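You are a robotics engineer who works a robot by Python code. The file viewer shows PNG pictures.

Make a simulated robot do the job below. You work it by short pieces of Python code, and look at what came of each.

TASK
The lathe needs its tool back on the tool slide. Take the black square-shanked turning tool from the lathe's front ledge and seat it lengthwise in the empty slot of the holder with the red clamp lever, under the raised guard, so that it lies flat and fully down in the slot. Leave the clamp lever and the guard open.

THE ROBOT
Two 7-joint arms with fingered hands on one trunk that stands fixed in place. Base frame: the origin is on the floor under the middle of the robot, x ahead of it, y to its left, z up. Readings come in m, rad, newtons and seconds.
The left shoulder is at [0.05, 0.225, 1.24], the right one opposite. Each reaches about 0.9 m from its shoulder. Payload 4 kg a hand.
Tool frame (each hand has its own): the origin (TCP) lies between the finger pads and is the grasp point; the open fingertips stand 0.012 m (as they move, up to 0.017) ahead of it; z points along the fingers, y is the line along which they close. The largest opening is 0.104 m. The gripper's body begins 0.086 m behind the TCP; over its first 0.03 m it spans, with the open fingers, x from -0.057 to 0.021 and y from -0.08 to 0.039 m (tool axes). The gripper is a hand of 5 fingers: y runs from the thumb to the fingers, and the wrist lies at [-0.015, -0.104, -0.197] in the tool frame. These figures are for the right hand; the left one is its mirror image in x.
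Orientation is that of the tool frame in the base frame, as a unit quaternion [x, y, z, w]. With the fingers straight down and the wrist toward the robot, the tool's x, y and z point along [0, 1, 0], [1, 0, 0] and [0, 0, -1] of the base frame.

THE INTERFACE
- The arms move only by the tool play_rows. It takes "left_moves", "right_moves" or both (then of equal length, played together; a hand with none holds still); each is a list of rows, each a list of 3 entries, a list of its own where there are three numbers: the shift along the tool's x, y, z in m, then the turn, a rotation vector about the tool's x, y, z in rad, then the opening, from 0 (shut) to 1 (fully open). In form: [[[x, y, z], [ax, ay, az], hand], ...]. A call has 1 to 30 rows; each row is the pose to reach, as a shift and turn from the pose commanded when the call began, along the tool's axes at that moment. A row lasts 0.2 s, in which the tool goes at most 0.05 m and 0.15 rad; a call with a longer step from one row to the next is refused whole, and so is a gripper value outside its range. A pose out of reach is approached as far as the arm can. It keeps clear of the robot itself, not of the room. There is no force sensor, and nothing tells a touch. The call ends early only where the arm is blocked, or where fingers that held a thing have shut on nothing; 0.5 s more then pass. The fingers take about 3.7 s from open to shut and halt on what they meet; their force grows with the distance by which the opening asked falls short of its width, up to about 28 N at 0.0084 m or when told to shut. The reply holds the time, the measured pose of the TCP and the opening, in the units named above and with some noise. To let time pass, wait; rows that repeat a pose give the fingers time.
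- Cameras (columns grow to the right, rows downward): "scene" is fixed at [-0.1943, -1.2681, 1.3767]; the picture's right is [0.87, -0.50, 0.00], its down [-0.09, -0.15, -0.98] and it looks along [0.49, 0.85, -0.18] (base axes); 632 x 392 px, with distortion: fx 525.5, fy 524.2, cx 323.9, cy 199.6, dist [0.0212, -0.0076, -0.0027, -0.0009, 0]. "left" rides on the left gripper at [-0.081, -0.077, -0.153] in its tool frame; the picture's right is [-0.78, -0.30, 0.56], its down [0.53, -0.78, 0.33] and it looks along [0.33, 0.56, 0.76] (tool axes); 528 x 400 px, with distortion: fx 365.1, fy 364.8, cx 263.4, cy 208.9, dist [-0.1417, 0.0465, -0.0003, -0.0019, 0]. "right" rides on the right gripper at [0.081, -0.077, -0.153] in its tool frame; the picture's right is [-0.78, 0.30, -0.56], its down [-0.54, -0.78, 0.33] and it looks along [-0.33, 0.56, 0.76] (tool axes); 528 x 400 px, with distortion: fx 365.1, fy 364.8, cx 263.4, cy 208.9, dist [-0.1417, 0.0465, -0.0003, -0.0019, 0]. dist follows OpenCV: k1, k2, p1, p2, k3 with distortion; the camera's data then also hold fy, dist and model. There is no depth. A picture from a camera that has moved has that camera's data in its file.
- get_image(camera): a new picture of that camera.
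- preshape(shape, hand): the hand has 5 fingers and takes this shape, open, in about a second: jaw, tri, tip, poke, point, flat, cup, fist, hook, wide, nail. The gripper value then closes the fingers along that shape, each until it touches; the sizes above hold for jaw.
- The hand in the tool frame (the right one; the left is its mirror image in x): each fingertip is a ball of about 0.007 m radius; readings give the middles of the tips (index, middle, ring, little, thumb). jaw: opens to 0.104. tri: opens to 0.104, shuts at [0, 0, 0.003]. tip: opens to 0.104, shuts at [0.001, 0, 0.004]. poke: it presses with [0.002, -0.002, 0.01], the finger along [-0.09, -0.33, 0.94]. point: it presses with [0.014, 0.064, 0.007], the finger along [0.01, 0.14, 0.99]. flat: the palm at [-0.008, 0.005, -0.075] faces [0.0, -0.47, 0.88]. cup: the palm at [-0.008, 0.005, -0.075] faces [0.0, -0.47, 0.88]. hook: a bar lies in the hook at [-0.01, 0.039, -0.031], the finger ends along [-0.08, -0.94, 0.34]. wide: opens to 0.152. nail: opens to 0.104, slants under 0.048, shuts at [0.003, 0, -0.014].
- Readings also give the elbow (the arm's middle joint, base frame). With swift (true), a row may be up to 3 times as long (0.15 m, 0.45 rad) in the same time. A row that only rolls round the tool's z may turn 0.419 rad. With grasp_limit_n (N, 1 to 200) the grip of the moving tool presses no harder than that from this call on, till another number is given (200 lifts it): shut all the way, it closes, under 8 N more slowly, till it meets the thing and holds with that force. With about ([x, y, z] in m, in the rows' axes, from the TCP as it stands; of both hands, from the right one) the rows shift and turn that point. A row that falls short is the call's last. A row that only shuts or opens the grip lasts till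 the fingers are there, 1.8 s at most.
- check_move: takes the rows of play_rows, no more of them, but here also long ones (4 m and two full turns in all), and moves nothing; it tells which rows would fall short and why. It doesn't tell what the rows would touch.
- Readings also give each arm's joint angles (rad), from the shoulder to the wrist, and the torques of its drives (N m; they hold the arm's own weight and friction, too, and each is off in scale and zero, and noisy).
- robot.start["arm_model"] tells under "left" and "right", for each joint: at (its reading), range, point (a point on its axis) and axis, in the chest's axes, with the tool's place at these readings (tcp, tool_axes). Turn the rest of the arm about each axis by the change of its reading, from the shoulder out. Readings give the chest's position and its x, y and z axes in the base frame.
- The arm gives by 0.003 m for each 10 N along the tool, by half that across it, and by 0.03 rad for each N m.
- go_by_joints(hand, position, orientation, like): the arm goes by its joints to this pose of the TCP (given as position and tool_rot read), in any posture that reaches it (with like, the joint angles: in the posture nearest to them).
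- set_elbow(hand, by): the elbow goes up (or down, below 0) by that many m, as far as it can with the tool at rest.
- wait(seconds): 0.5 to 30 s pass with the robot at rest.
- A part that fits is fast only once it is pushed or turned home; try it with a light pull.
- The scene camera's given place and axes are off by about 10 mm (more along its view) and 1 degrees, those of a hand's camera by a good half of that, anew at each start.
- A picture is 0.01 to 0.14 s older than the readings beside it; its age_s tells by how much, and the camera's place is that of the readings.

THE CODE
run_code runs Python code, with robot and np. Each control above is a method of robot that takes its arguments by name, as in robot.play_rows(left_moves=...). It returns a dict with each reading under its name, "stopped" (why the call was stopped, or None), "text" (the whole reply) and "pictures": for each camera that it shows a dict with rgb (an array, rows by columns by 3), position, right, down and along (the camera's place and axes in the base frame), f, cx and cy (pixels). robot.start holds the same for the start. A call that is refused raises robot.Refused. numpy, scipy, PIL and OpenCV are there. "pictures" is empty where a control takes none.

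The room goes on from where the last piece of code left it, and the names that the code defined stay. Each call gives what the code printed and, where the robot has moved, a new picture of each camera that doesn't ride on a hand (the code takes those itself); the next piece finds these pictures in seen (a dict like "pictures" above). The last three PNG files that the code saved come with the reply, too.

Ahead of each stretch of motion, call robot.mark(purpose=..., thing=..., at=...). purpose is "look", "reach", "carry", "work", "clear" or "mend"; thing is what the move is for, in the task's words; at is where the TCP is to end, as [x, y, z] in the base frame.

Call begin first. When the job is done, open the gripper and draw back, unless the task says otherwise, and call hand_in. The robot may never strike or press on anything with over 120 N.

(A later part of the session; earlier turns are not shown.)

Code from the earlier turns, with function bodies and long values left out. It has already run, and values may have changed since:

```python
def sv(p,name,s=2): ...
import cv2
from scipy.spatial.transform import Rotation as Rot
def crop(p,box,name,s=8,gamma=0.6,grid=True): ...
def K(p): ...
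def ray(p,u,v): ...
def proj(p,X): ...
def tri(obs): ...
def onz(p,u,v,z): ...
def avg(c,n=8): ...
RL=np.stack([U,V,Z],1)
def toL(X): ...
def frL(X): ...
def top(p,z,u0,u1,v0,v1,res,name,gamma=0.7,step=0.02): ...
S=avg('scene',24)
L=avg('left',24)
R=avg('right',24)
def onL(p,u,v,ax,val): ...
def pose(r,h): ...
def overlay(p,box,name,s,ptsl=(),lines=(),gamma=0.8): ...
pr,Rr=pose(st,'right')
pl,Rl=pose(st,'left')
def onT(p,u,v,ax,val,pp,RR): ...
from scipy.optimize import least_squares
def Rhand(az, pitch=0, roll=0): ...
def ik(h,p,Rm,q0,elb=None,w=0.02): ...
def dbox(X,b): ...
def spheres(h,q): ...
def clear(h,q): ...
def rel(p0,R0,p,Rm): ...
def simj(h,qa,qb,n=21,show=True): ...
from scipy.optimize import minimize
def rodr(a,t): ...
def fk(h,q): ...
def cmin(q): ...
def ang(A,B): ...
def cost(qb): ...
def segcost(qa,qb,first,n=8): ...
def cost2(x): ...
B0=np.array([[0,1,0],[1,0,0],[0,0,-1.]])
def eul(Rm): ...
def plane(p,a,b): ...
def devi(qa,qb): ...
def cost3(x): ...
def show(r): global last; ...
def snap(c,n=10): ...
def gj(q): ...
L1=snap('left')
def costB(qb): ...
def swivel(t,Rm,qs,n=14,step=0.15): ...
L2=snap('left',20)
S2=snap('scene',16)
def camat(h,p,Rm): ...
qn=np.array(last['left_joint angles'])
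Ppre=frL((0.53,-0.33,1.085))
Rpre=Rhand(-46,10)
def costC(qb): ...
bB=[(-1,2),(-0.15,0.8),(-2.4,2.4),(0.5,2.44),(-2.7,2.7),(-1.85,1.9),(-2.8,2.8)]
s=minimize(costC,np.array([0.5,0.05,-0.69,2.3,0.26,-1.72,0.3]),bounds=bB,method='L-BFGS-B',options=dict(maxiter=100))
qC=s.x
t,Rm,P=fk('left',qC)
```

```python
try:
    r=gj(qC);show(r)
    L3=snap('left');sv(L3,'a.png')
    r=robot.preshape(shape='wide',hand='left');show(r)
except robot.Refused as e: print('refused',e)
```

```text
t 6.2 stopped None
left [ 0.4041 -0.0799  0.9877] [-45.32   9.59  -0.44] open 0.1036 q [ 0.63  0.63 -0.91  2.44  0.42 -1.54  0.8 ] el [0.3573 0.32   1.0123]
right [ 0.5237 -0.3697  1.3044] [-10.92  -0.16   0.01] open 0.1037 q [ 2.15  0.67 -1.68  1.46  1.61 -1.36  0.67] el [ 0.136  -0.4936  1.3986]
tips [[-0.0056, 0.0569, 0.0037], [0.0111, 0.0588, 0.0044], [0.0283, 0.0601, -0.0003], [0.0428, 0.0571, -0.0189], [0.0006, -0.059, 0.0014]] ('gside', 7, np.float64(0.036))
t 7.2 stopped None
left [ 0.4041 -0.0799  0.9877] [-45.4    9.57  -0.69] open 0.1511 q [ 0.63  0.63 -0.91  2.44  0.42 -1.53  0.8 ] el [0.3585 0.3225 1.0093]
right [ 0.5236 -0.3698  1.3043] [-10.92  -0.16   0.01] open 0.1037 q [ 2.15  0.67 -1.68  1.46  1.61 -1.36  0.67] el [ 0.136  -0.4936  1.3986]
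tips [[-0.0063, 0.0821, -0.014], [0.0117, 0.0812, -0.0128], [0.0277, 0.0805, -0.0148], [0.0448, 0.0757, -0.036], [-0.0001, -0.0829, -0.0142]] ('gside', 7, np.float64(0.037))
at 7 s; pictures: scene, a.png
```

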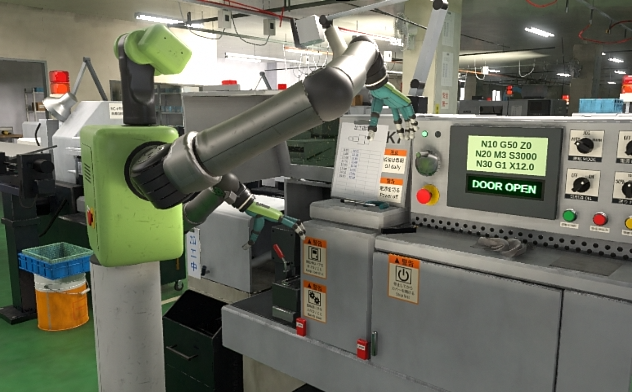

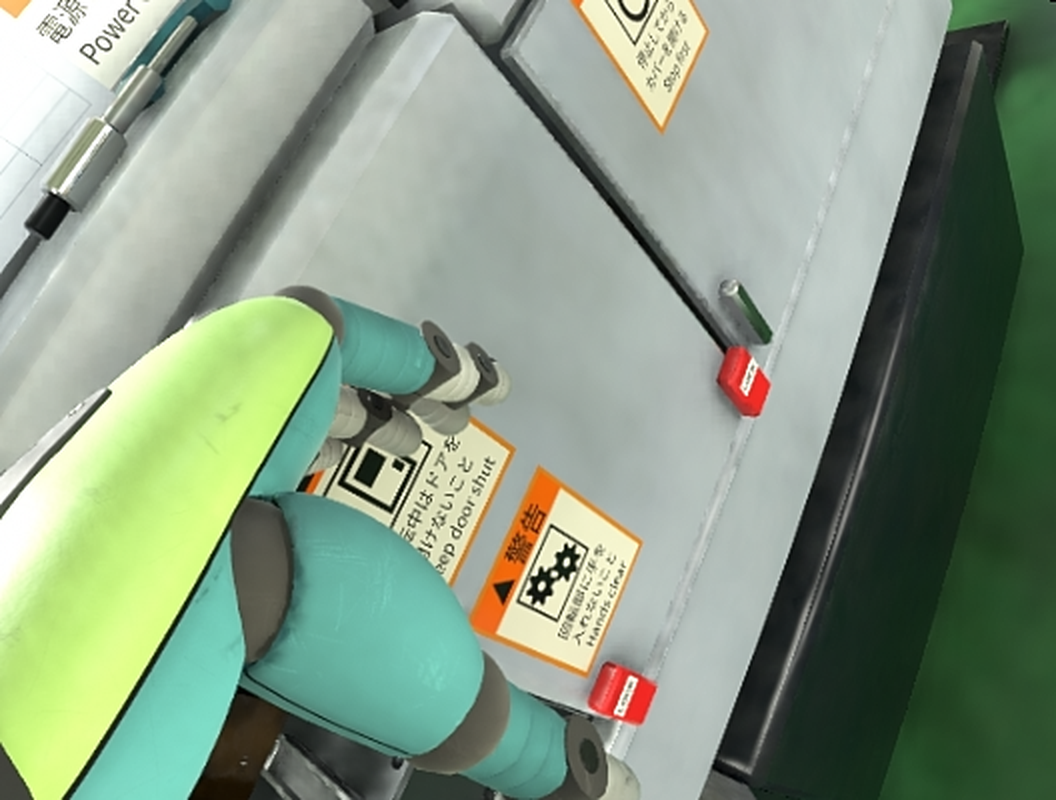

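```python
print(simj('left',qn,np.array(last['left_joint angles']),show=False))
from scipy.interpolate import PchipInterpolator,CubicSpline
CMD={h:pose(last,h) for h in ('left','right')}
def state(h):
    p,Rm=CMD[h];e=Rot.from_matrix(RL.T@Rm@B0.T).as_euler('ZYX',degrees=True)*[1,-1,1]
    return np.concatenate([toL(p),e])
OPEN={'left':1.0,'right':1.0}
def path(h,wps,n,ease=True):
    W=np.array([list(state(h))+[OPEN[h]]]+[list(w) for w in wps],float)
    d=np.linalg.norm(np.diff(W[:,:3],axis=0),axis=1)+0.002*np.linalg.norm(np.diff(W[:,3:6],axis=0),axis=1)+1e-5
    s=np.concatenate([[0],np.cumsum(d)]);s/=s[-1]
    f=PchipInterpolator(s,W,axis=0);t=np.arange(1,n+1)/n
    if ease: t=0.35*t+0.65*(3*t**2-2*t**3)
    return f(t)
def torows(h,W):
    p0,R0=CMD[h]
    return [rel(p0,R0,frL(w[:3]),Rhand(*w[3:6]))+[float(np.clip(w[6],0,1))] for w in W]
def play(left=None,right=None,**kw):
    a={}
    if left is not None:a['left_moves']=torows('left',left)
    if right is not None:a['right_moves']=torows('right',right)
    r=robot.play_rows(**a,**kw)
    for h,W in (('left',left),('right',right)):
        if W is not None:
            w=W[-1];OPEN[h]=w[6]
            CMD[h]=(frL(w[:3]),Rhand(*w[3:6])) if not r['stopped'] else pose(r,h)
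    show(r);return r
def check(left=None,right=None):
    a={}
    if left is not None:a['left_moves']=torows('left',left)
    if right is not None:a['right_moves']=torows('right',right)
    t=robot.check_move(**a)['text'];print(t.split('\n')[0]);return t.startswith('every row')
WL=path('left',[(0.43,-0.18,1.0,-46,10,0,0.92),(0.47,-0.27,1.05,-46,10,0,0.85),(0.535,-0.335,1.085,-46,10,0,0.8)],16)
WR=path('right',[(0.45,-0.56,1.19,30,0,0,1)],13);WR=np.vstack([WR,[WR[-1]]*3])
if check(WL,WR):
    r=play(WL,WR)
    L4=snap('left');R4=snap('right');S4=snap('scene');sv(L4,'a.png');sv(R4,'b.png')
```

```text
(np.float64(0.018), np.float64(-0.014), np.float64(0.032))
every row is in reach
t 10.8 stopped None
left [ 0.5348 -0.3343  1.0856] [-46.17   9.98   0.48] open 0.1197 q [ 1.16 -0.02 -0.95  1.45  0.5  -1.43  0.62] el [0.4219 0.0648 1.1118]
right [ 0.4497 -0.5604  1.1905] [29.84  0.15 -0.07] open 0.1037 q [ 1.84  1.04 -1.54  1.24  2.   -1.33 -0.64] el [ 0.056  -0.5665  1.292 ]
tips [[-0.0058, 0.0665, -0.0018], [0.011, 0.0681, -0.0008], [0.0274, 0.0692, -0.0058], [0.0437, 0.0664, -0.0262], [0.0001, -0.0686, -0.0038]] ('step', 22, np.float64(0.029))
at 11 s; pictures: scene, a.png, b.png
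```

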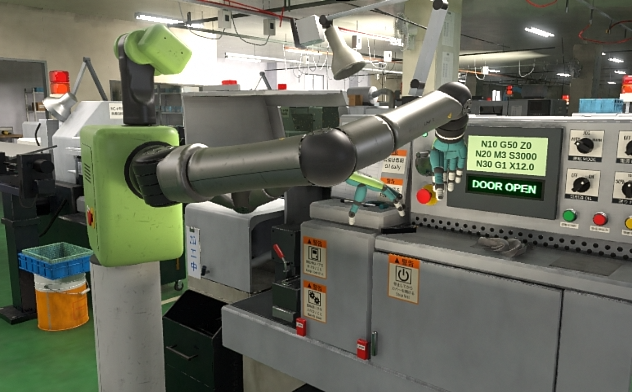

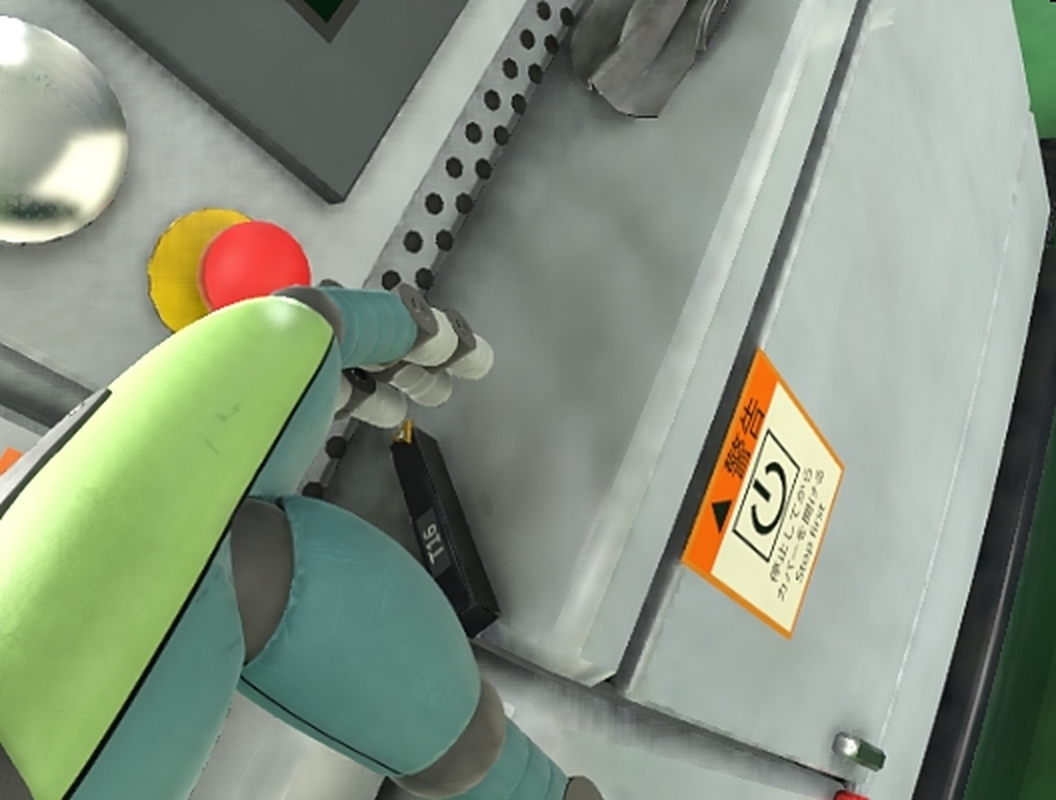

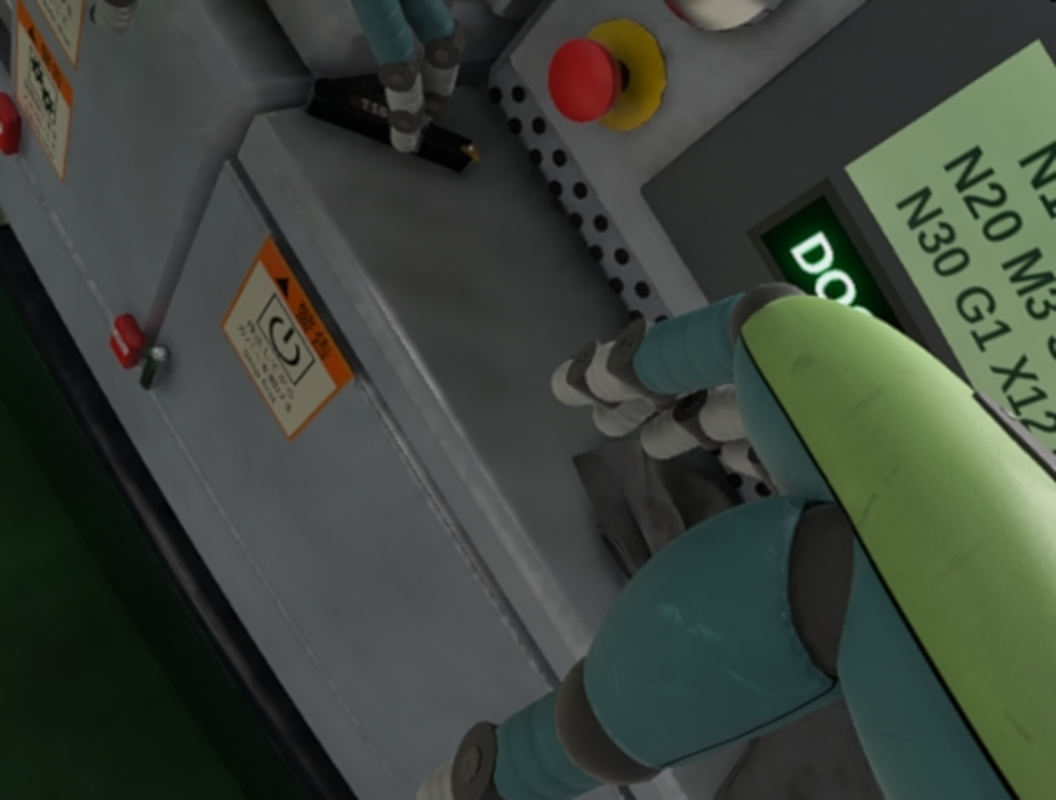

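```python
VW={'S':S,'L':L,'R':R,'L1':L1,'L2':L2,'L3':L3,'L4':L4,'R4':R4}
LAB={'1':(-0.047,-0.143,0.98,0.859),'2':(-0.046,-0.142,0.837,0.717),'3':(-0.368,-0.463,0.985,0.864)}
def rect(p,lab,res=0.0006,m=0.008):
    v0,v1,z0,z1=LAB[lab];vs=np.arange(v0+m,v1-m,-res);zs=np.arange(z0+m,z1-m,-res)
    f=lambda xy:proj(p,frL(np.stack([np.full(len(xy),0.553),vs[0]-xy[:,0]*res,zs[0]-xy[:,1]*res],1)))
    g=np.stack(np.meshgrid(np.arange(len(vs)),np.arange(len(zs))),-1).reshape(-1,2).astype(float)
    mm=f(g).reshape(len(zs),len(vs),2).astype(np.float32)
    return cv2.remap(p['rgb'],mm[...,0],mm[...,1],cv2.INTER_CUBIC),f
OBS={}
def addlab(lab,ref,view,pv=None,mode=cv2.MOTION_HOMOGRAPHY,mask=None,use=range(4)):
    A,fa=rect(VW[ref],lab);Bm,fb=rect(pv or VW[view],lab)
    g=lambda a:cv2.GaussianBlur(a[...,1].astype(np.float32)*0.6+a[...,2]*np.float32(0.4),(0,0),1.5)
    a,b=g(A),g(Bm)
    sc=cv2.matchTemplate(cv2.copyMakeBorder(b,15,15,15,15,cv2.BORDER_REPLICATE),a[15:-15,15:-15],cv2.TM_CCOEFF_NORMED);_,_,_,ml=cv2.minMaxLoc(sc)
    H=np.eye(3,dtype=np.float32);H[0,2]=ml[0]-30;H[1,2]=ml[1]-30
    if mode!=cv2.MOTION_HOMOGRAPHY:H=H[:2].copy()
    cc,H=cv2.findTransformECC(a,b,H,mode,(3,200,1e-6),mask,5)
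    if H.shape[0]==2:H=np.vstack([H,[0,0,1]])
    h,w=a.shape;c=np.array([[30,30],[w-30,30],[w-30,h-30],[30,h-30]],float);c2=cv2.perspectiveTransform(c[None],H)[0]
    for i in use:
        OBS.setdefault('lab%s_%d'%(lab,i),{})[ref]=fa(c)[i];OBS['lab%s_%d'%(lab,i)][view]=fb(c2)[i]
    print(lab,view,round(cc,3),np.round(c2-c,1).tolist())
for v in ('L','S'): addlab('1','L1',v)
for v in ('L','L1','L2','S'): addlab('2','L3',v)
for v in ('R4','S'): addlab('3','L4',v)
crop(L4,(180,195,270,330),'a.png',8,gamma=0.55)
crop(R4,(140,0,340,100),'b.png',6,gamma=0.5)
crop(L4,(60,0,300,190),'c.png',5,gamma=1)
```

```text
1 L 0.992 [[-5.2, 1.3], [-5.2, 0.7], [-4.9, 1.9], [-5.2, 2.8]]
1 S 0.95 [[-6.5, 3.0], [-5.2, 1.8], [-2.9, 2.4], [-7.6, 4.3]]
2 L 0.97 [[-1.6, 14.6], [0.2, 15.1], [0.7, 19.8], [-1.6, 19.6]]
2 L1 0.978 [[3.5, 11.4], [5.0, 12.6], [5.1, 15.7], [3.4, 14.0]]
2 L2 0.991 [[6.2, 7.1], [7.2, 7.8], [6.6, 9.3], [5.7, 8.8]]
2 S 0.949 [[-3.6, 16.5], [1.9, 15.5], [2.9, 21.1], [-3.7, 21.2]]
3 R4 0.982 [[8.4, -15.9], [7.4, -15.2], [9.0, -15.8], [9.5, -17.3]]
3 S 0.947 [[4.5, 5.4], [4.7, 5.3], [8.5, 7.6], [3.8, 8.1]]
at 11 s; pictures: a.png, b.png, c.png
```

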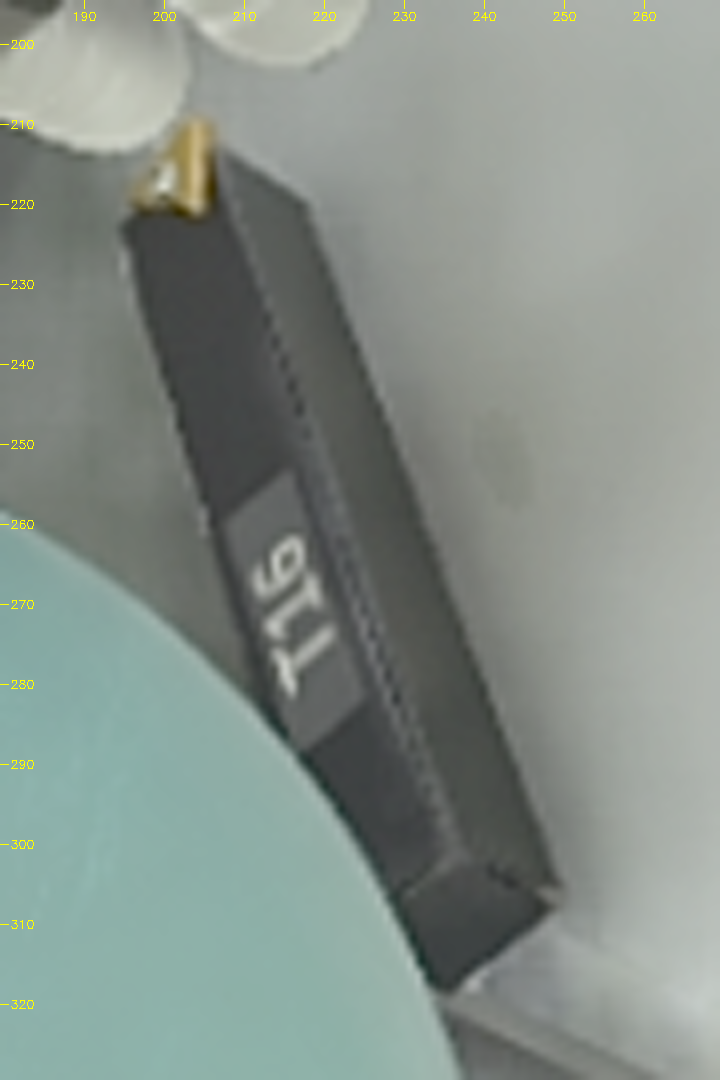

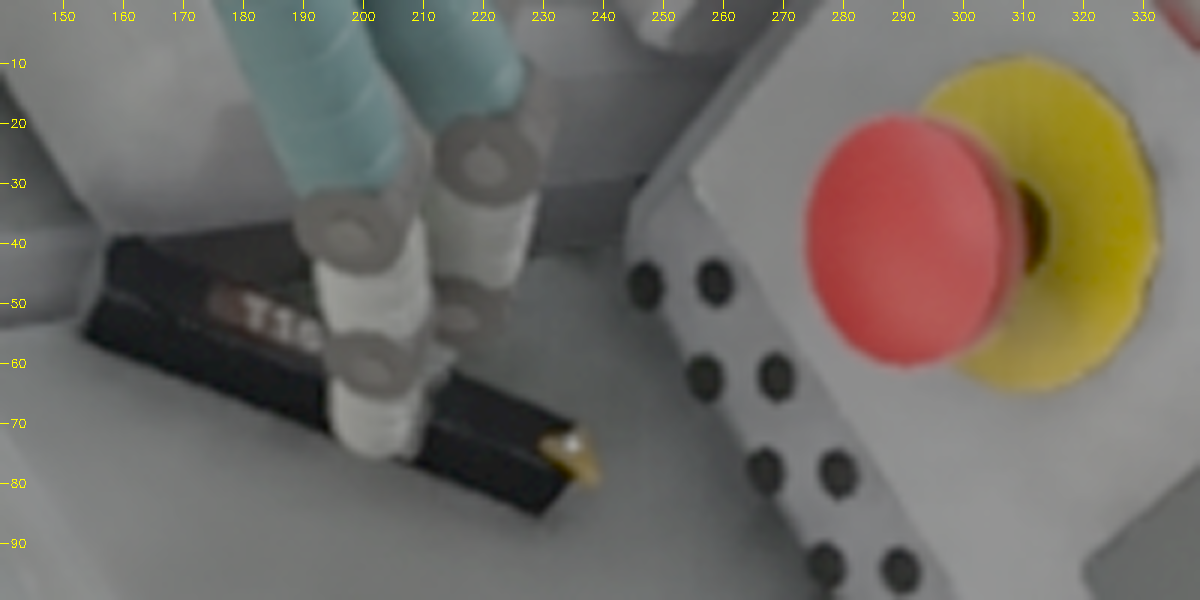

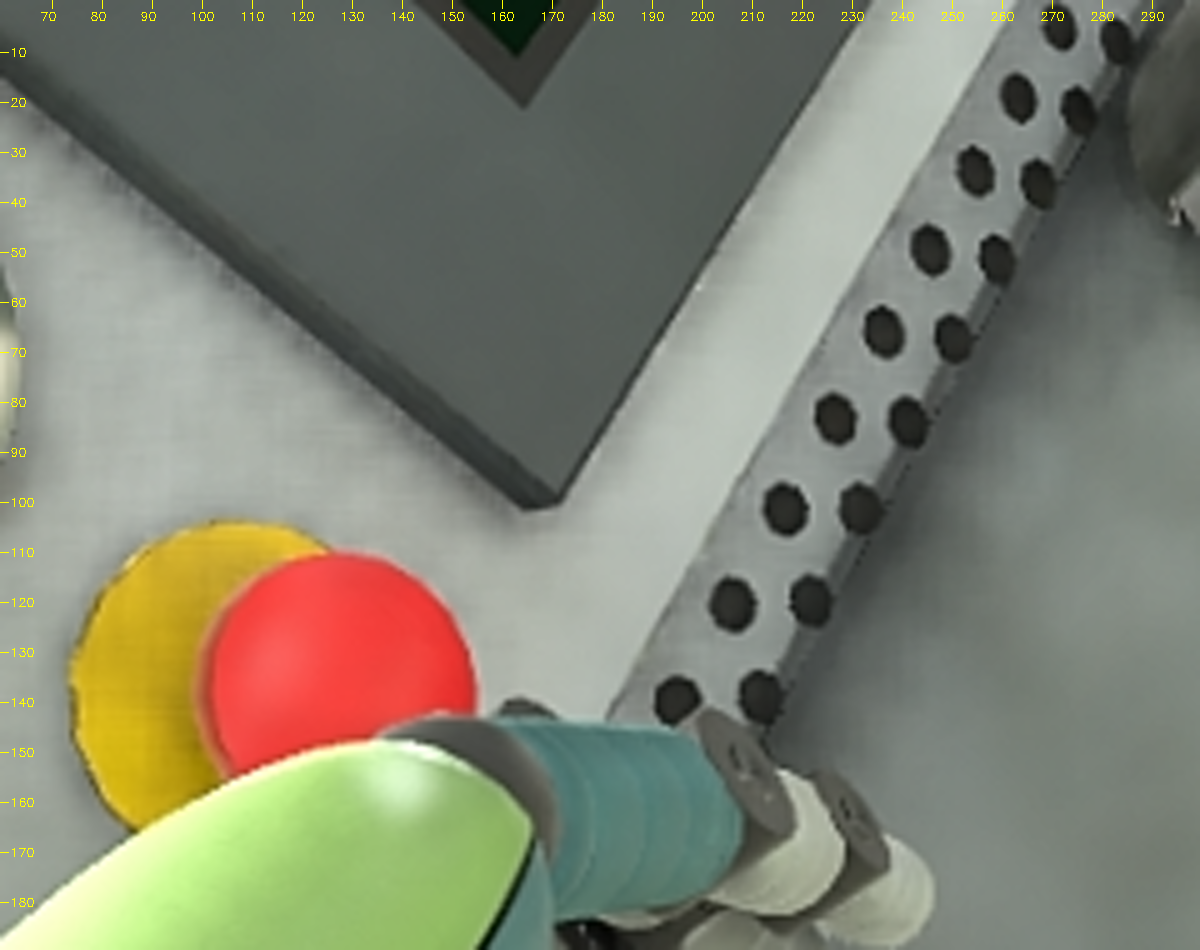

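```python
OBS.update({
'scrFL':{'L':(310.3,265.7),'L1':(242.8,242),'L2':(255,274.6)},
'scrFR':{'L':(347.4,233.6),'L1':(278.5,197.4),'L2':(299.8,207.2)},
'scrBR':{'L':(316.3,195.2),'L1':(238,160.4)},
'tRearTR':{'R':(107,253),'L4':(237.3,301.3),'R4':(156.3,48.3)},
'tRearBR':{'R':(103.5,256),'L4':(249.7,307),'R4':(152.8,55.5),'S':(383,233.3)},
'tFrontBR':{'L4':(217.8,219.7),'R4':(229.8,85.8),'S':(415.6,232)},
'tFrontTL':{'R':(166.5,202),'L4':(194.5,222.7)},
'tRearTL':{'R':(98.5,243.5),'R4':(157.5,39)},
'tTip':{'R':(176,210),'L4':(205,209),'R4':(239.5,79.5)},
'tLabFR':{'R':(141,229),'L4':(215.8,253)},
'tLabFL':{'R':(136,223),'L4':(207.6,259.3)},
'tLabRR':{'R':(120,243),'L4':(225.5,282.3)},
'estop':{'S':(422.7,195.9),'R':(217.3,187.7),'L4':(128,136.8),'R4':(290.3,39.7)},
'yellow':{'S':(429.4,194.3),'R':(224.5,159.2),'R4':(311,36.8)},
'scrn':{'R':(257,194),'R4':(319.7,94),'L4':(171,100.3)},
'hole1':{'S':(416.9,218),'R4':(258.7,46.5)},
'hole2':{'S':(413,222.8),'R4':(247,47),'R':(154.5,162)},
})
FIX=[('L2',(-0.0056,0.0569,0.0037),(244.3,191.3)),('L2',(0.0111,0.0588,0.0044),(223.7,206.2)),('L2',(0.0283,0.0601,-0.0003),(200.3,217.2))]
def cor(p,d):
    A=np.stack([p['right'],p['down'],p['along']],1);u_,_,v_=np.linalg.svd(A);A=u_@v_
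    A2=A@Rot.from_rotvec(d[3:]).as_matrix();c=dict(p);c['position']=p['position']+A@d[:3];c['right'],c['down'],c['along']=A2.T;return c
CI={'S':0,'L':1,'R':2}
def BA(usefix=True,verbose=True):
    global CAL,PT,VC
    names=list(OBS);vs=list(VW)
    X0=np.array([tri([(VW[v],*uv) for v,uv in OBS[k].items()])[0] for k in names])
    idx={v:[i for i,k in enumerate(names) if v in OBS[k]] for v in vs};uv={v:np.array([OBS[names[i]][v] for i in idx[v]]) for v in vs}
    nv=len(vs)
    def f(x,ret=False):
        D=x[:18].reshape(3,6);E=x[18:18+6*nv].reshape(nv,6);X=x[18+6*nv:].reshape(-1,3);r=[];C={}
        for j,v in enumerate(vs):
            C[v]=cor(VW[v],D[CI[v[0]]]+E[j])
            if idx[v]: r.append(((proj(C[v],X[idx[v]])-uv[v])/0.4).ravel())
        if ret:return C,r
        if usefix:
            c=cor(L,D[1]);r.append(np.concatenate([(proj(c,pl+Rl@np.array(t))[0]-q)/2 for _,t,q in FIX]))
        r+=[D[0]/([.01]*3+[.017]*3),D[1]/([.005]*3+[.009]*3),D[2]/([.005]*3+[.009]*3),(E/([.0003]*3+[.0008]*3)).ravel()]
        return np.concatenate(r)
    s=least_squares(f,np.concatenate([np.zeros(18+6*nv),X0.ravel()]),loss='soft_l1',f_scale=2,x_scale=0.001)
    CAL=s.x[:18].reshape(3,6);PT=dict(zip(names,s.x[18+6*nv:].reshape(-1,3)));VC,r=f(s.x,True)
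    sd=np.sqrt(np.diag(np.linalg.inv(s.jac.T@s.jac)))
    print(CAL);print('sd',sd[6:12]);print([(v,round(float(np.sqrt(np.mean(a**2))*0.4),2)) for v,a in zip([v for v in vs if idx[v]],r)])
    if verbose:
        for i,k in enumerate(names): print(k,toL(PT[k]),np.round(sd[18+6*nv+3*i:][:3]*1000,1))
BA(False,False);BA()
```

```text
[[-0.003   0.0019  0.0186  0.0053  0.0043 -0.0026]
 [-0.0035 -0.0034  0.0012  0.0044  0.0075 -0.0077]
 [-0.001  -0.0032  0.0049 -0.0053 -0.0049 -0.0064]]
sd [0.0022 0.0019 0.002  0.0036 0.0026 0.0023]
[('S', 0.16), ('L', 0.12), ('R', 0.5), ('L1', 0.11), ('L2', 0.07), ('L3', 0.11), ('L4', 0.18), ('R4', 0.25)]
[[-0.0026  0.0054  0.0182  0.0056  0.0035 -0.0021]
 [-0.0009 -0.0012  0.0026  0.0045  0.0067 -0.0085]
 [-0.0031 -0.002   0.0067 -0.0053 -0.0054 -0.0072]]
sd [0.0009 0.0011 0.0015 0.0036 0.0025 0.0022]
[('S', 0.17), ('L', 0.12), ('R', 0.5), ('L1', 0.1), ('L2', 0.07), ('L3', 0.14), ('L4', 0.18), ('R4', 0.25)]
lab1_0 [ 0.5527 -0.0585  0.9738] [1.7 0.8 2. ]
lab1_1 [ 0.5533 -0.1339  0.9742] [1.6 0.8 1.8]
lab1_2 [ 0.5532 -0.135   0.874 ] [1.6 0.9 1.9]
lab1_3 [ 0.5522 -0.0595  0.8742] [1.7 0.9 2.1]
lab2_0 [ 0.5523 -0.0611  0.8263] [1.6 0.9 1.7]
lab2_1 [ 0.5528 -0.1373  0.8263] [1.5 0.9 1.5]
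lab2_2 [ 0.553  -0.1386  0.725 ] [1.7 1.1 1.8]
lab2_3 [ 0.5522 -0.0622  0.7258] [1.8 1.  2. ]
lab3_0 [ 0.5525 -0.3812  0.9769] [1.  0.8 1.3]
lab3_1 [ 0.5526 -0.4561  0.9773] [1.  0.7 1.3]
lab3_2 [ 0.5525 -0.4576  0.8756] [1.1 0.8 1.5]
lab3_3 [ 0.552  -0.3822  0.8762] [1.2 0.9 1.6]
scrFL [0.6237 0.1422 0.7779] [2.9 1.6 3.7]
scrFR [0.6239 0.0445 0.7788] [2.5 1.1 3. ]
scrBR [0.7404 0.0448 0.7778] [ 8.7  4.5 12.6]
tRearTR [ 0.5881 -0.3221  1.0406] [1.1 0.8 1.3]
tRearBR [ 0.5876 -0.3219  1.028 ] [1.  0.9 1.3]
tFrontBR [ 0.6656 -0.3801  1.0278] [1.2 0.9 1.3]
tFrontTL [ 0.6737 -0.3681  1.043 ] [1.3 0.8 1.4]
tRearTL [ 0.5956 -0.3106  1.0404] [1.1 0.9 1.4]
tTip [ 0.669  -0.3826  1.043 ] [1.1 0.8 1.3]
tLabFR [ 0.6281 -0.3487  1.0436] [1.2 0.8 1.4]
tLabFL [ 0.6325 -0.3416  1.0447] [1.2 0.8 1.4]
tLabRR [ 0.6031 -0.331   1.0444] [1.2 0.8 1.4]
estop [ 0.6691 -0.3955  1.1325] [1.  0.8 1.2]
yellow [ 0.7076 -0.3953  1.1318] [1.1 0.9 1.3]
scrn [ 0.6984 -0.4537  1.1079] [1.1 0.8 1.3]
hole1 [ 0.7198 -0.3506  1.0556] [2.4 2.3 2.2]
hole2 [ 0.7216 -0.3378  1.0383] [1.2 1.  1.5]
at 11 s; pictures: none, as the robot has not moved
```

```python
def boxlines(c,az,dims,col=(0,255,0),Rb=None):
    Rb=RL@Rot.from_euler('z',az,degrees=True).as_matrix() if Rb is None else Rb;c=frL(c);out=[]
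    import itertools
    cs=list(itertools.product((-1,1),repeat=3))
    for a in cs:
        for b in cs:
            if a<b and sum(x!=y for x,y in zip(a,b))==1: out.append((c+Rb@(np.array(a)*dims/2),c+Rb@(np.array(b)*dims/2),col))
    return out
TC=np.array([0.6307,-0.3452,1.0355]);TAZ=-36.6;TD=np.array([0.0975,0.0152,0.0155])
overlay(VC['L4'],(180,195,270,330),'a.png',8,lines=boxlines(TC,TAZ,TD),gamma=0.55)
def T(**k):
    X,e=tri([(VC[v],*uv) for v,uv in k.items()]);return toL(X),np.array(e).tolist()
print('lever base',T(S=(281.7,256.6),L=(280.5,243.7),L2=(193.5,242.3)))
print('lever tip',T(S=(274.5,244.5),L=(254.5,251.5),L1=(171,236)))
print('arm top',T(S=(285,261.5),L=(290,239),L2=(209,232.5)))
print('pad',T(S=(287.7,263.2),L=(295.5,236.5),L2=(219.5,229.5)))
print('post top FR',T(L=(304.3,242.8),L2=(235.5,237.3)))
print('post top FL',T(L=(299.3,248),L2=(230,245.8)))
print('rim FL top',T(L=(322.5,255.5),L1=(254.7,228.2),L2=(269.8,250.8)))
print('rim FR top',T(L=(335,245.5),L1=(266,213.8),L2=(284.2,228.7)))
print('rim FL bot',T(L=(324.5,256.8),L2=(273,252)))
print('wall',[onL(VC['L2'],*px,0,0.568) for px in [(245,5),(300,92),(383,208)]])
top(VC['L2'],0.782,0.58,0.80,-0.02,0.20,0.00025,'b.png')
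crop(L2,(180,0,440,230),'c.png',4,gamma=0.8)
```

```text
lever base (array([0.6583, 0.1467, 0.858 ]), [[-0.0, 0.1], [-0.3, 0.3], [0.1, -0.8]])
lever tip (array([0.6595, 0.1839, 0.895 ]), [[-0.2, 0.1], [0.2, -0.2], [-0.3, -0.1]])
arm top (array([0.6598, 0.1298, 0.8444]), [[0.4, -0.2], [-0.0, 0.6], [0.3, 0.4]])
pad (array([0.6595, 0.1195, 0.8381]), [[-0.2, 0.4], [0.1, 0.6], [-1.4, -1.8]])
post top FR (array([0.6527, 0.118 , 0.8122]), [[-0.0, 0.0], [0.0, -0.0]])
post top FL (array([0.6476, 0.1301, 0.8177]), [[0.4, -0.1], [-0.6, 0.2]])
rim FL top (array([0.6188, 0.1084, 0.786 ]), [[0.3, 0.2], [-0.4, -0.3], [0.1, 0.1]])
rim FR top (array([0.6172, 0.0771, 0.7886]), [[-0.2, -0.0], [-0.1, -0.0], [0.4, -0.1]])
rim FL bot (array([0.6155, 0.1074, 0.7842]), [[-0.0, -0.0], [0.1, -0.0]])
wall [array([ 0.568 , -0.0191,  1.0205]), array([ 0.568 , -0.0144,  0.936 ]), array([ 0.568 , -0.0186,  0.7029])]
at 11 s; pictures: a.png, b.png, c.png
```

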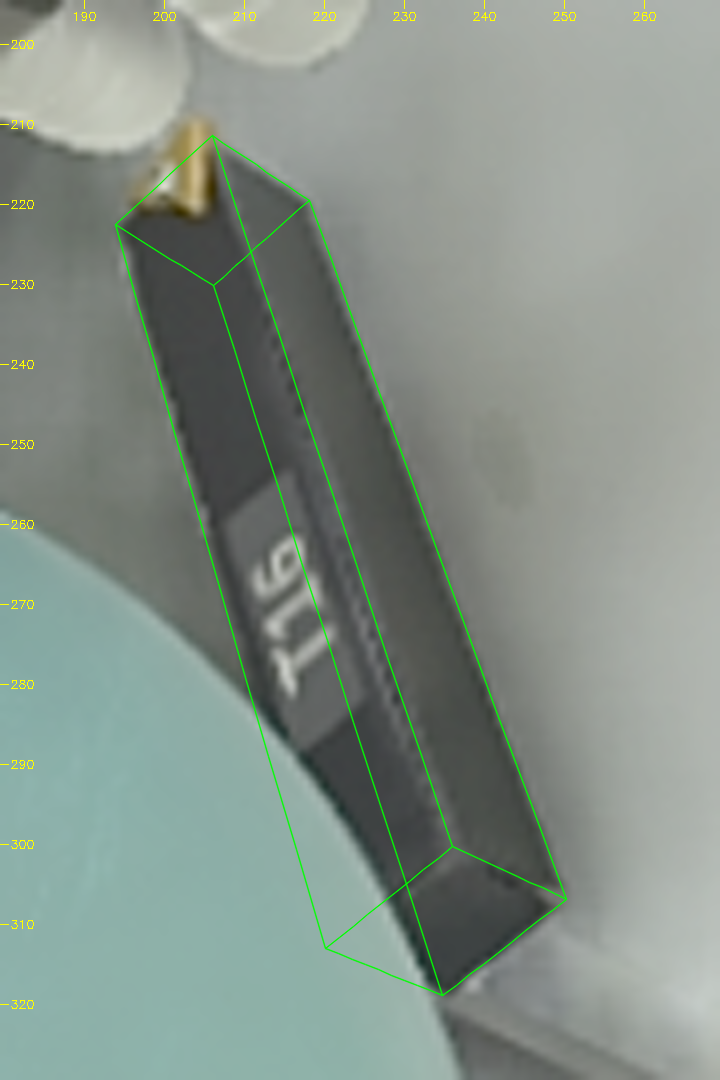

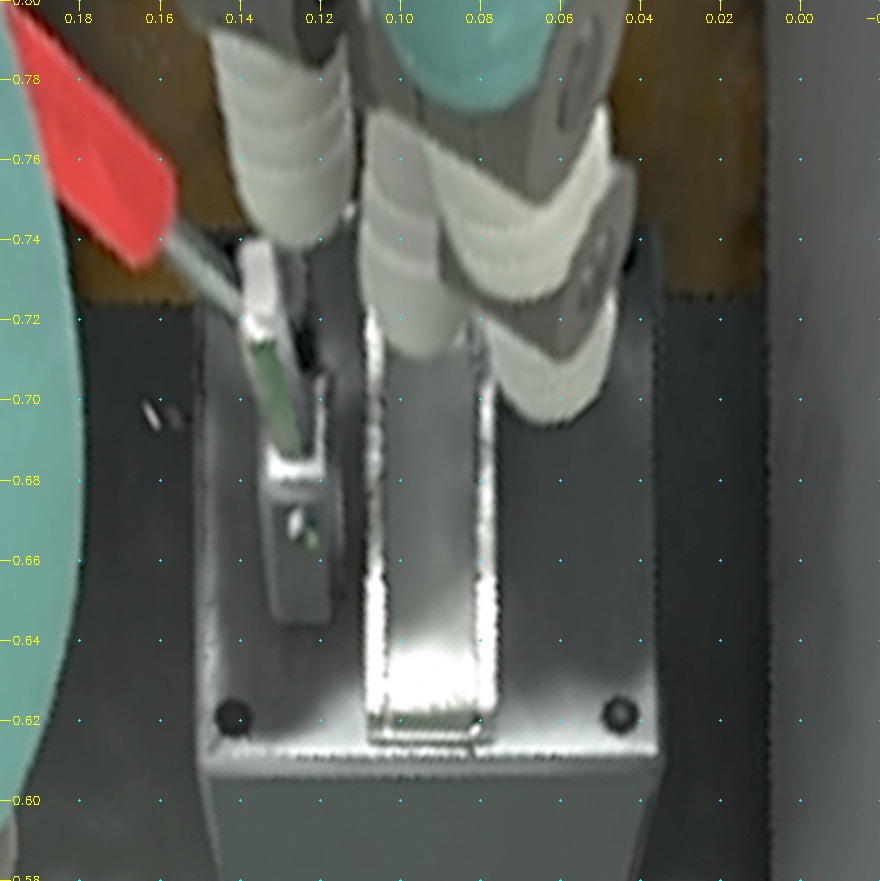

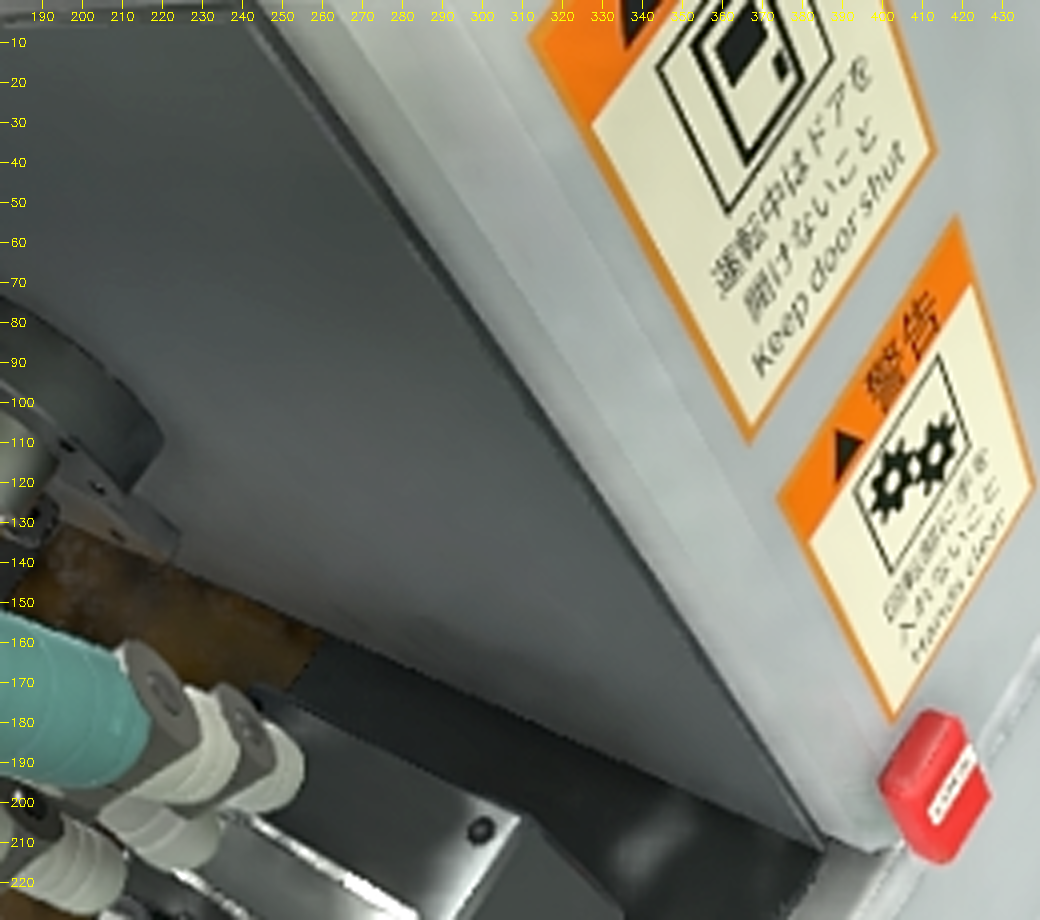

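```python
def cc(p): return cor(p,CAL[{'scene':0,'left':1,'right':2}[p['cam']]])
def handpose(p):
    A=np.stack([p['right'],p['down'],p['along']],1);A0=np.stack([L['right'],L['down'],L['along']],1)
    Rm=A@A0.T@Rl;u_,_,v_=np.linalg.svd(Rm);Rm=u_@v_
    return p['position']-Rm@((L['position']-pl)@Rl),Rm
p2,R2=handpose(L2);S2c=cc(S2)
for nm,px,x in [('idx MCP',(252,209.3),-0.008),('idx PIP',(257.5,222.5),-0.007),('idx DIP',(261,229.3),-0.006),('idx tip',(262.4,233.3),-0.006),('cover',(252,206),0.011),('thumb tip',(224.8,238),0),('th IP',(227,232),0),('th MCP',(229.2,221.5),0),('palm low',(246.5,212),0.045),('palm low',(238,209.5),0.045)]:
    print(nm,onT(S2c,*px,0,x,p2,R2))
o,n=plane(VC['L1'],(273,141),(319,176))
for px in [(262,158),(385,212)]:
    a,d=ray(VC['L2'],*px);print('wall',toL(a+d*((o-a)@n)/(d@n)))
ES=np.array([0.669,-0.3955,1.1325])
def fingers(op):
    k=(op-0.1036)/(0.1197-0.1036)
    t0=np.array([[-0.0056,0.0569,0.0037],[0.0111,0.0588,0.0044],[0.0283,0.0601,-0.0003],[0.0428,0.0571,-0.0189],[0.0006,-0.059,0.0014]]);t1=np.array([[-0.0058,0.0665,-0.0018],[0.011,0.0681,-0.0008],[0.0274,0.0692,-0.0058],[0.0437,0.0664,-0.0262],[0.0001,-0.0686,-0.0038]])
    tp=t0+k*(t1-t0);M=np.array([[-0.011,0.026,-0.074],[0.010,0.028,-0.078],[0.029,0.025,-0.078],[0.046,0.018,-0.078],[0,-0.032,-0.098]])
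    c=[];r=[]
    for i in range(5):
        pip=M[i]+0.52*(tp[i]-M[i])+np.array([0,0.003,-0.001])*(1 if i<4 else -1)
        c+=list(np.linspace(M[i],pip,6))+list(np.linspace(pip,tp[i],8));r+=([0.012]*2+[0.0105]*4 if i<4 else [0.015]*4+[0.011]*2)+list(np.linspace(0.0095,0.007,8))
    return np.array(c),np.array(r),tp
def near(w):
    c,r,tp=fingers(w[6]*0.15);X=toL(frL(w[:3])+c@Rhand(*w[3:6]).T)
    d=X-ES;es=np.hypot(np.maximum(0,-d[:,0]),np.maximum(0,np.hypot(d[:,1],d[:,2])-0.021))-r
    stp=dbox(X,((0.600,-0.308,1.0),(0.72,0,1.083)))-r
    Rb=Rot.from_euler('z',TAZ,degrees=True).as_matrix();tl=dbox((X-TC)@Rb,(-TD/2,TD/2+[0.003,0,0.003]))-r
    return 'estop %.4f step %.4f toolF %.4f toolT %.4f ledge %.4f'%(es.min(),stp.min(),tl[:56].min(),tl[56:].min(),(X[:,2]-r).min()-1.028)
WA=path('left',[(0.59,-0.345,1.066,-43,9,0,0.8),(0.6215,-0.3455,1.047,-41.8,8,0,0.8),(0.6255,-0.3482,1.0425,-41.8,3,0,0.78),(0.6269,-0.3494,1.041,-41.8,1,0,0.76)],20)
for w in WA: print(w,near(w))
```

```text
idx MCP [-0.008   0.0335 -0.0779]
idx PIP [-0.007   0.0467 -0.0338]
idx DIP [-0.006   0.0558 -0.0105]
idx tip [-0.006   0.0589  0.0029]
cover [ 0.011   0.0377 -0.0855]
thumb tip [ 0.     -0.0585  0.0024]
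th IP [ 0.     -0.0498 -0.0155]
th MCP [ 0.     -0.0396 -0.0475]
palm low [ 0.045   0.0237 -0.0632]
palm low [ 0.045  -0.0025 -0.0748]
wall [ 0.8472 -0.0221  0.6679]
wall [ 0.5866 -0.0282  0.6538]
[  0.5375  -0.3357   1.0845 -45.8424   9.9727  -0.       0.8   ] estop 0.0565 step 0.0495 toolF 0.0540 toolT 0.1008 ledge 0.0414
[  0.5409  -0.3366   1.0837 -45.6265   9.9313  -0.       0.8   ] estop 0.0532 step 0.0494 toolF 0.0526 toolT 0.0973 ledge 0.0407
[  0.5452  -0.3377   1.0826 -45.3628   9.8746  -0.       0.8   ] estop 0.0490 step 0.0492 toolF 0.0509 toolT 0.0929 ledge 0.0397
[  0.5503  -0.339    1.0812 -45.0621   9.8011  -0.       0.8   ] estop 0.0443 step 0.0488 toolF 0.0487 toolT 0.0877 ledge 0.0384
[  0.5559  -0.3403   1.0795 -44.7351   9.7101  -0.       0.8   ] estop 0.0392 step 0.0482 toolF 0.0461 toolT 0.0820 ledge 0.0367
[  0.562   -0.3416   1.0774 -44.3922   9.6017  -0.       0.8   ] estop 0.0341 step 0.0474 toolF 0.0431 toolT 0.0757 ledge 0.0348
[  0.5685  -0.3428   1.0751 -44.0432   9.4766  -0.       0.8   ] estop 0.0293 step 0.0463 toolF 0.0399 toolT 0.0690 ledge 0.0326
[  0.5752  -0.3438   1.0724 -43.6971   9.3367  -0.       0.8   ] estop 0.0254 step 0.0449 toolF 0.0366 toolT 0.0621 ledge 0.0301
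[  0.5821  -0.3445   1.0695 -43.3618   9.1846  -0.       0.8   ] estop 0.0229 step 0.0431 toolF 0.0323 toolT 0.0552 ledge 0.0274
[  0.589   -0.345    1.0665 -43.0441   9.0238  -0.       0.8   ] estop 0.0225 step 0.0411 toolF 0.0276 toolT 0.0484 ledge 0.0245
[  0.5963  -0.3451   1.0629 -42.7222   8.8754   0.       0.8   ] estop 0.0221 step 0.0382 toolF 0.0225 toolT 0.0414 ledge 0.0212
[  0.6041  -0.3452   1.0587 -42.3865   8.7434   0.       0.8   ] estop 0.0196 step 0.0324 toolF 0.0170 toolT 0.0343 ledge 0.0171
[  0.6113  -0.3453   1.0543 -42.0934   8.5844   0.       0.8   ] estop 0.0165 step 0.0243 toolF 0.0122 toolT 0.0275 ledge 0.0129
[  0.6172  -0.3453   1.0504 -41.8889   8.3643   0.       0.8   ] estop 0.0160 step 0.0178 toolF 0.0090 toolT 0.0222 ledge 0.0093
[  0.621   -0.3455   1.0474 -41.8021   8.0641   0.       0.8   ] estop 0.0157 step 0.0133 toolF 0.0076 toolT 0.0185 ledge 0.0066
[  0.6231  -0.346    1.0454 -41.8      7.0112   0.       0.7973] estop 0.0155 step 0.0105 toolF 0.0065 toolT 0.0160 ledge 0.0057
[  0.6244  -0.3471   1.0438 -41.8      4.9428   0.       0.7896] estop 0.0145 step 0.0079 toolF 0.0057 toolT 0.0137 ledge 0.0064
[  0.6254  -0.3481   1.0426 -41.8      3.1376   0.       0.7808] estop 0.0126 step 0.0059 toolF 0.0044 toolT 0.0117 ledge 0.0069
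[  0.6263  -0.3489   1.0417 -41.8      1.899    0.       0.7703] estop 0.0108 step 0.0044 toolF 0.0039 toolT 0.0096 ledge 0.0069
[  0.6269  -0.3494   1.041  -41.8      1.       0.       0.76  ] estop 0.0097 step 0.0035 toolF 0.0029 toolT 0.0078 ledge 0.0061
at 11 s; pictures: none, as the robot has not moved
```

```python
print([onL(VC['R4'],*px,2,1.027) for px in [(165,38.3),(185,36),(235,30)]])
print([onL(VC['R'],*px,2,1.027) for px in [(80,236),(88,238.7),(100,234)]])
WA=path('left',[(0.59,-0.345,1.066,-42,9,0.5,0.8),(0.6231,-0.3462,1.0454,-40.5,6,1,0.79)],11)
if check(WA):
    r=play(WA)
    L5=snap('left');R5=snap('right');S5=snap('scene')
    p_,R_=pose(r,'left');tips=[(p_+R_@np.array(t),0.007,(255,0,0)) for t in r['left_fingertips']]
    overlay(cc(L5),(0,0,528,400),'a.png',2,tips,boxlines(TC,TAZ,TD))
    overlay(cc(R5),(110,0,350,120),'b.png',5,tips,boxlines(TC,TAZ,TD),gamma=0.55)
    overlay(cc(S5),(340,160,450,250),'c.png',9,tips)
```

```text
[array([ 0.6172, -0.3013,  1.027 ]), array([ 0.6464, -0.3018,  1.027 ]), array([ 0.733, -0.302,  1.027])]
[array([ 0.6004, -0.29  ,  1.027 ]), array([ 0.6007, -0.2991,  1.027 ]), array([ 0.6107, -0.3094,  1.027 ])]
every row is in reach
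t 13.6 stopped None
left [ 0.6228 -0.3472  1.0463] [-40.75   6.25   1.44] open 0.1209 q [ 1.35 -0.04 -1.19  1.01  0.72 -1.16  0.64] el [0.4357 0.0486 1.1706]
right [ 0.4499 -0.5603  1.1905] [29.84  0.15 -0.07] open 0.1037 q [ 1.84  1.04 -1.54  1.24  2.   -1.33 -0.64] el [ 0.056  -0.5665  1.292 ]
tips [[-0.0058, 0.0665, -0.0018], [0.0113, 0.0671, -0.0009], [0.0264, 0.0679, -0.004], [0.0427, 0.0648, -0.0245], [0.0003, -0.0679, -0.0034]] ('panel', 19, np.float64(-0.013))
at 14 s; pictures: scene, a.png, b.png, c.png
```

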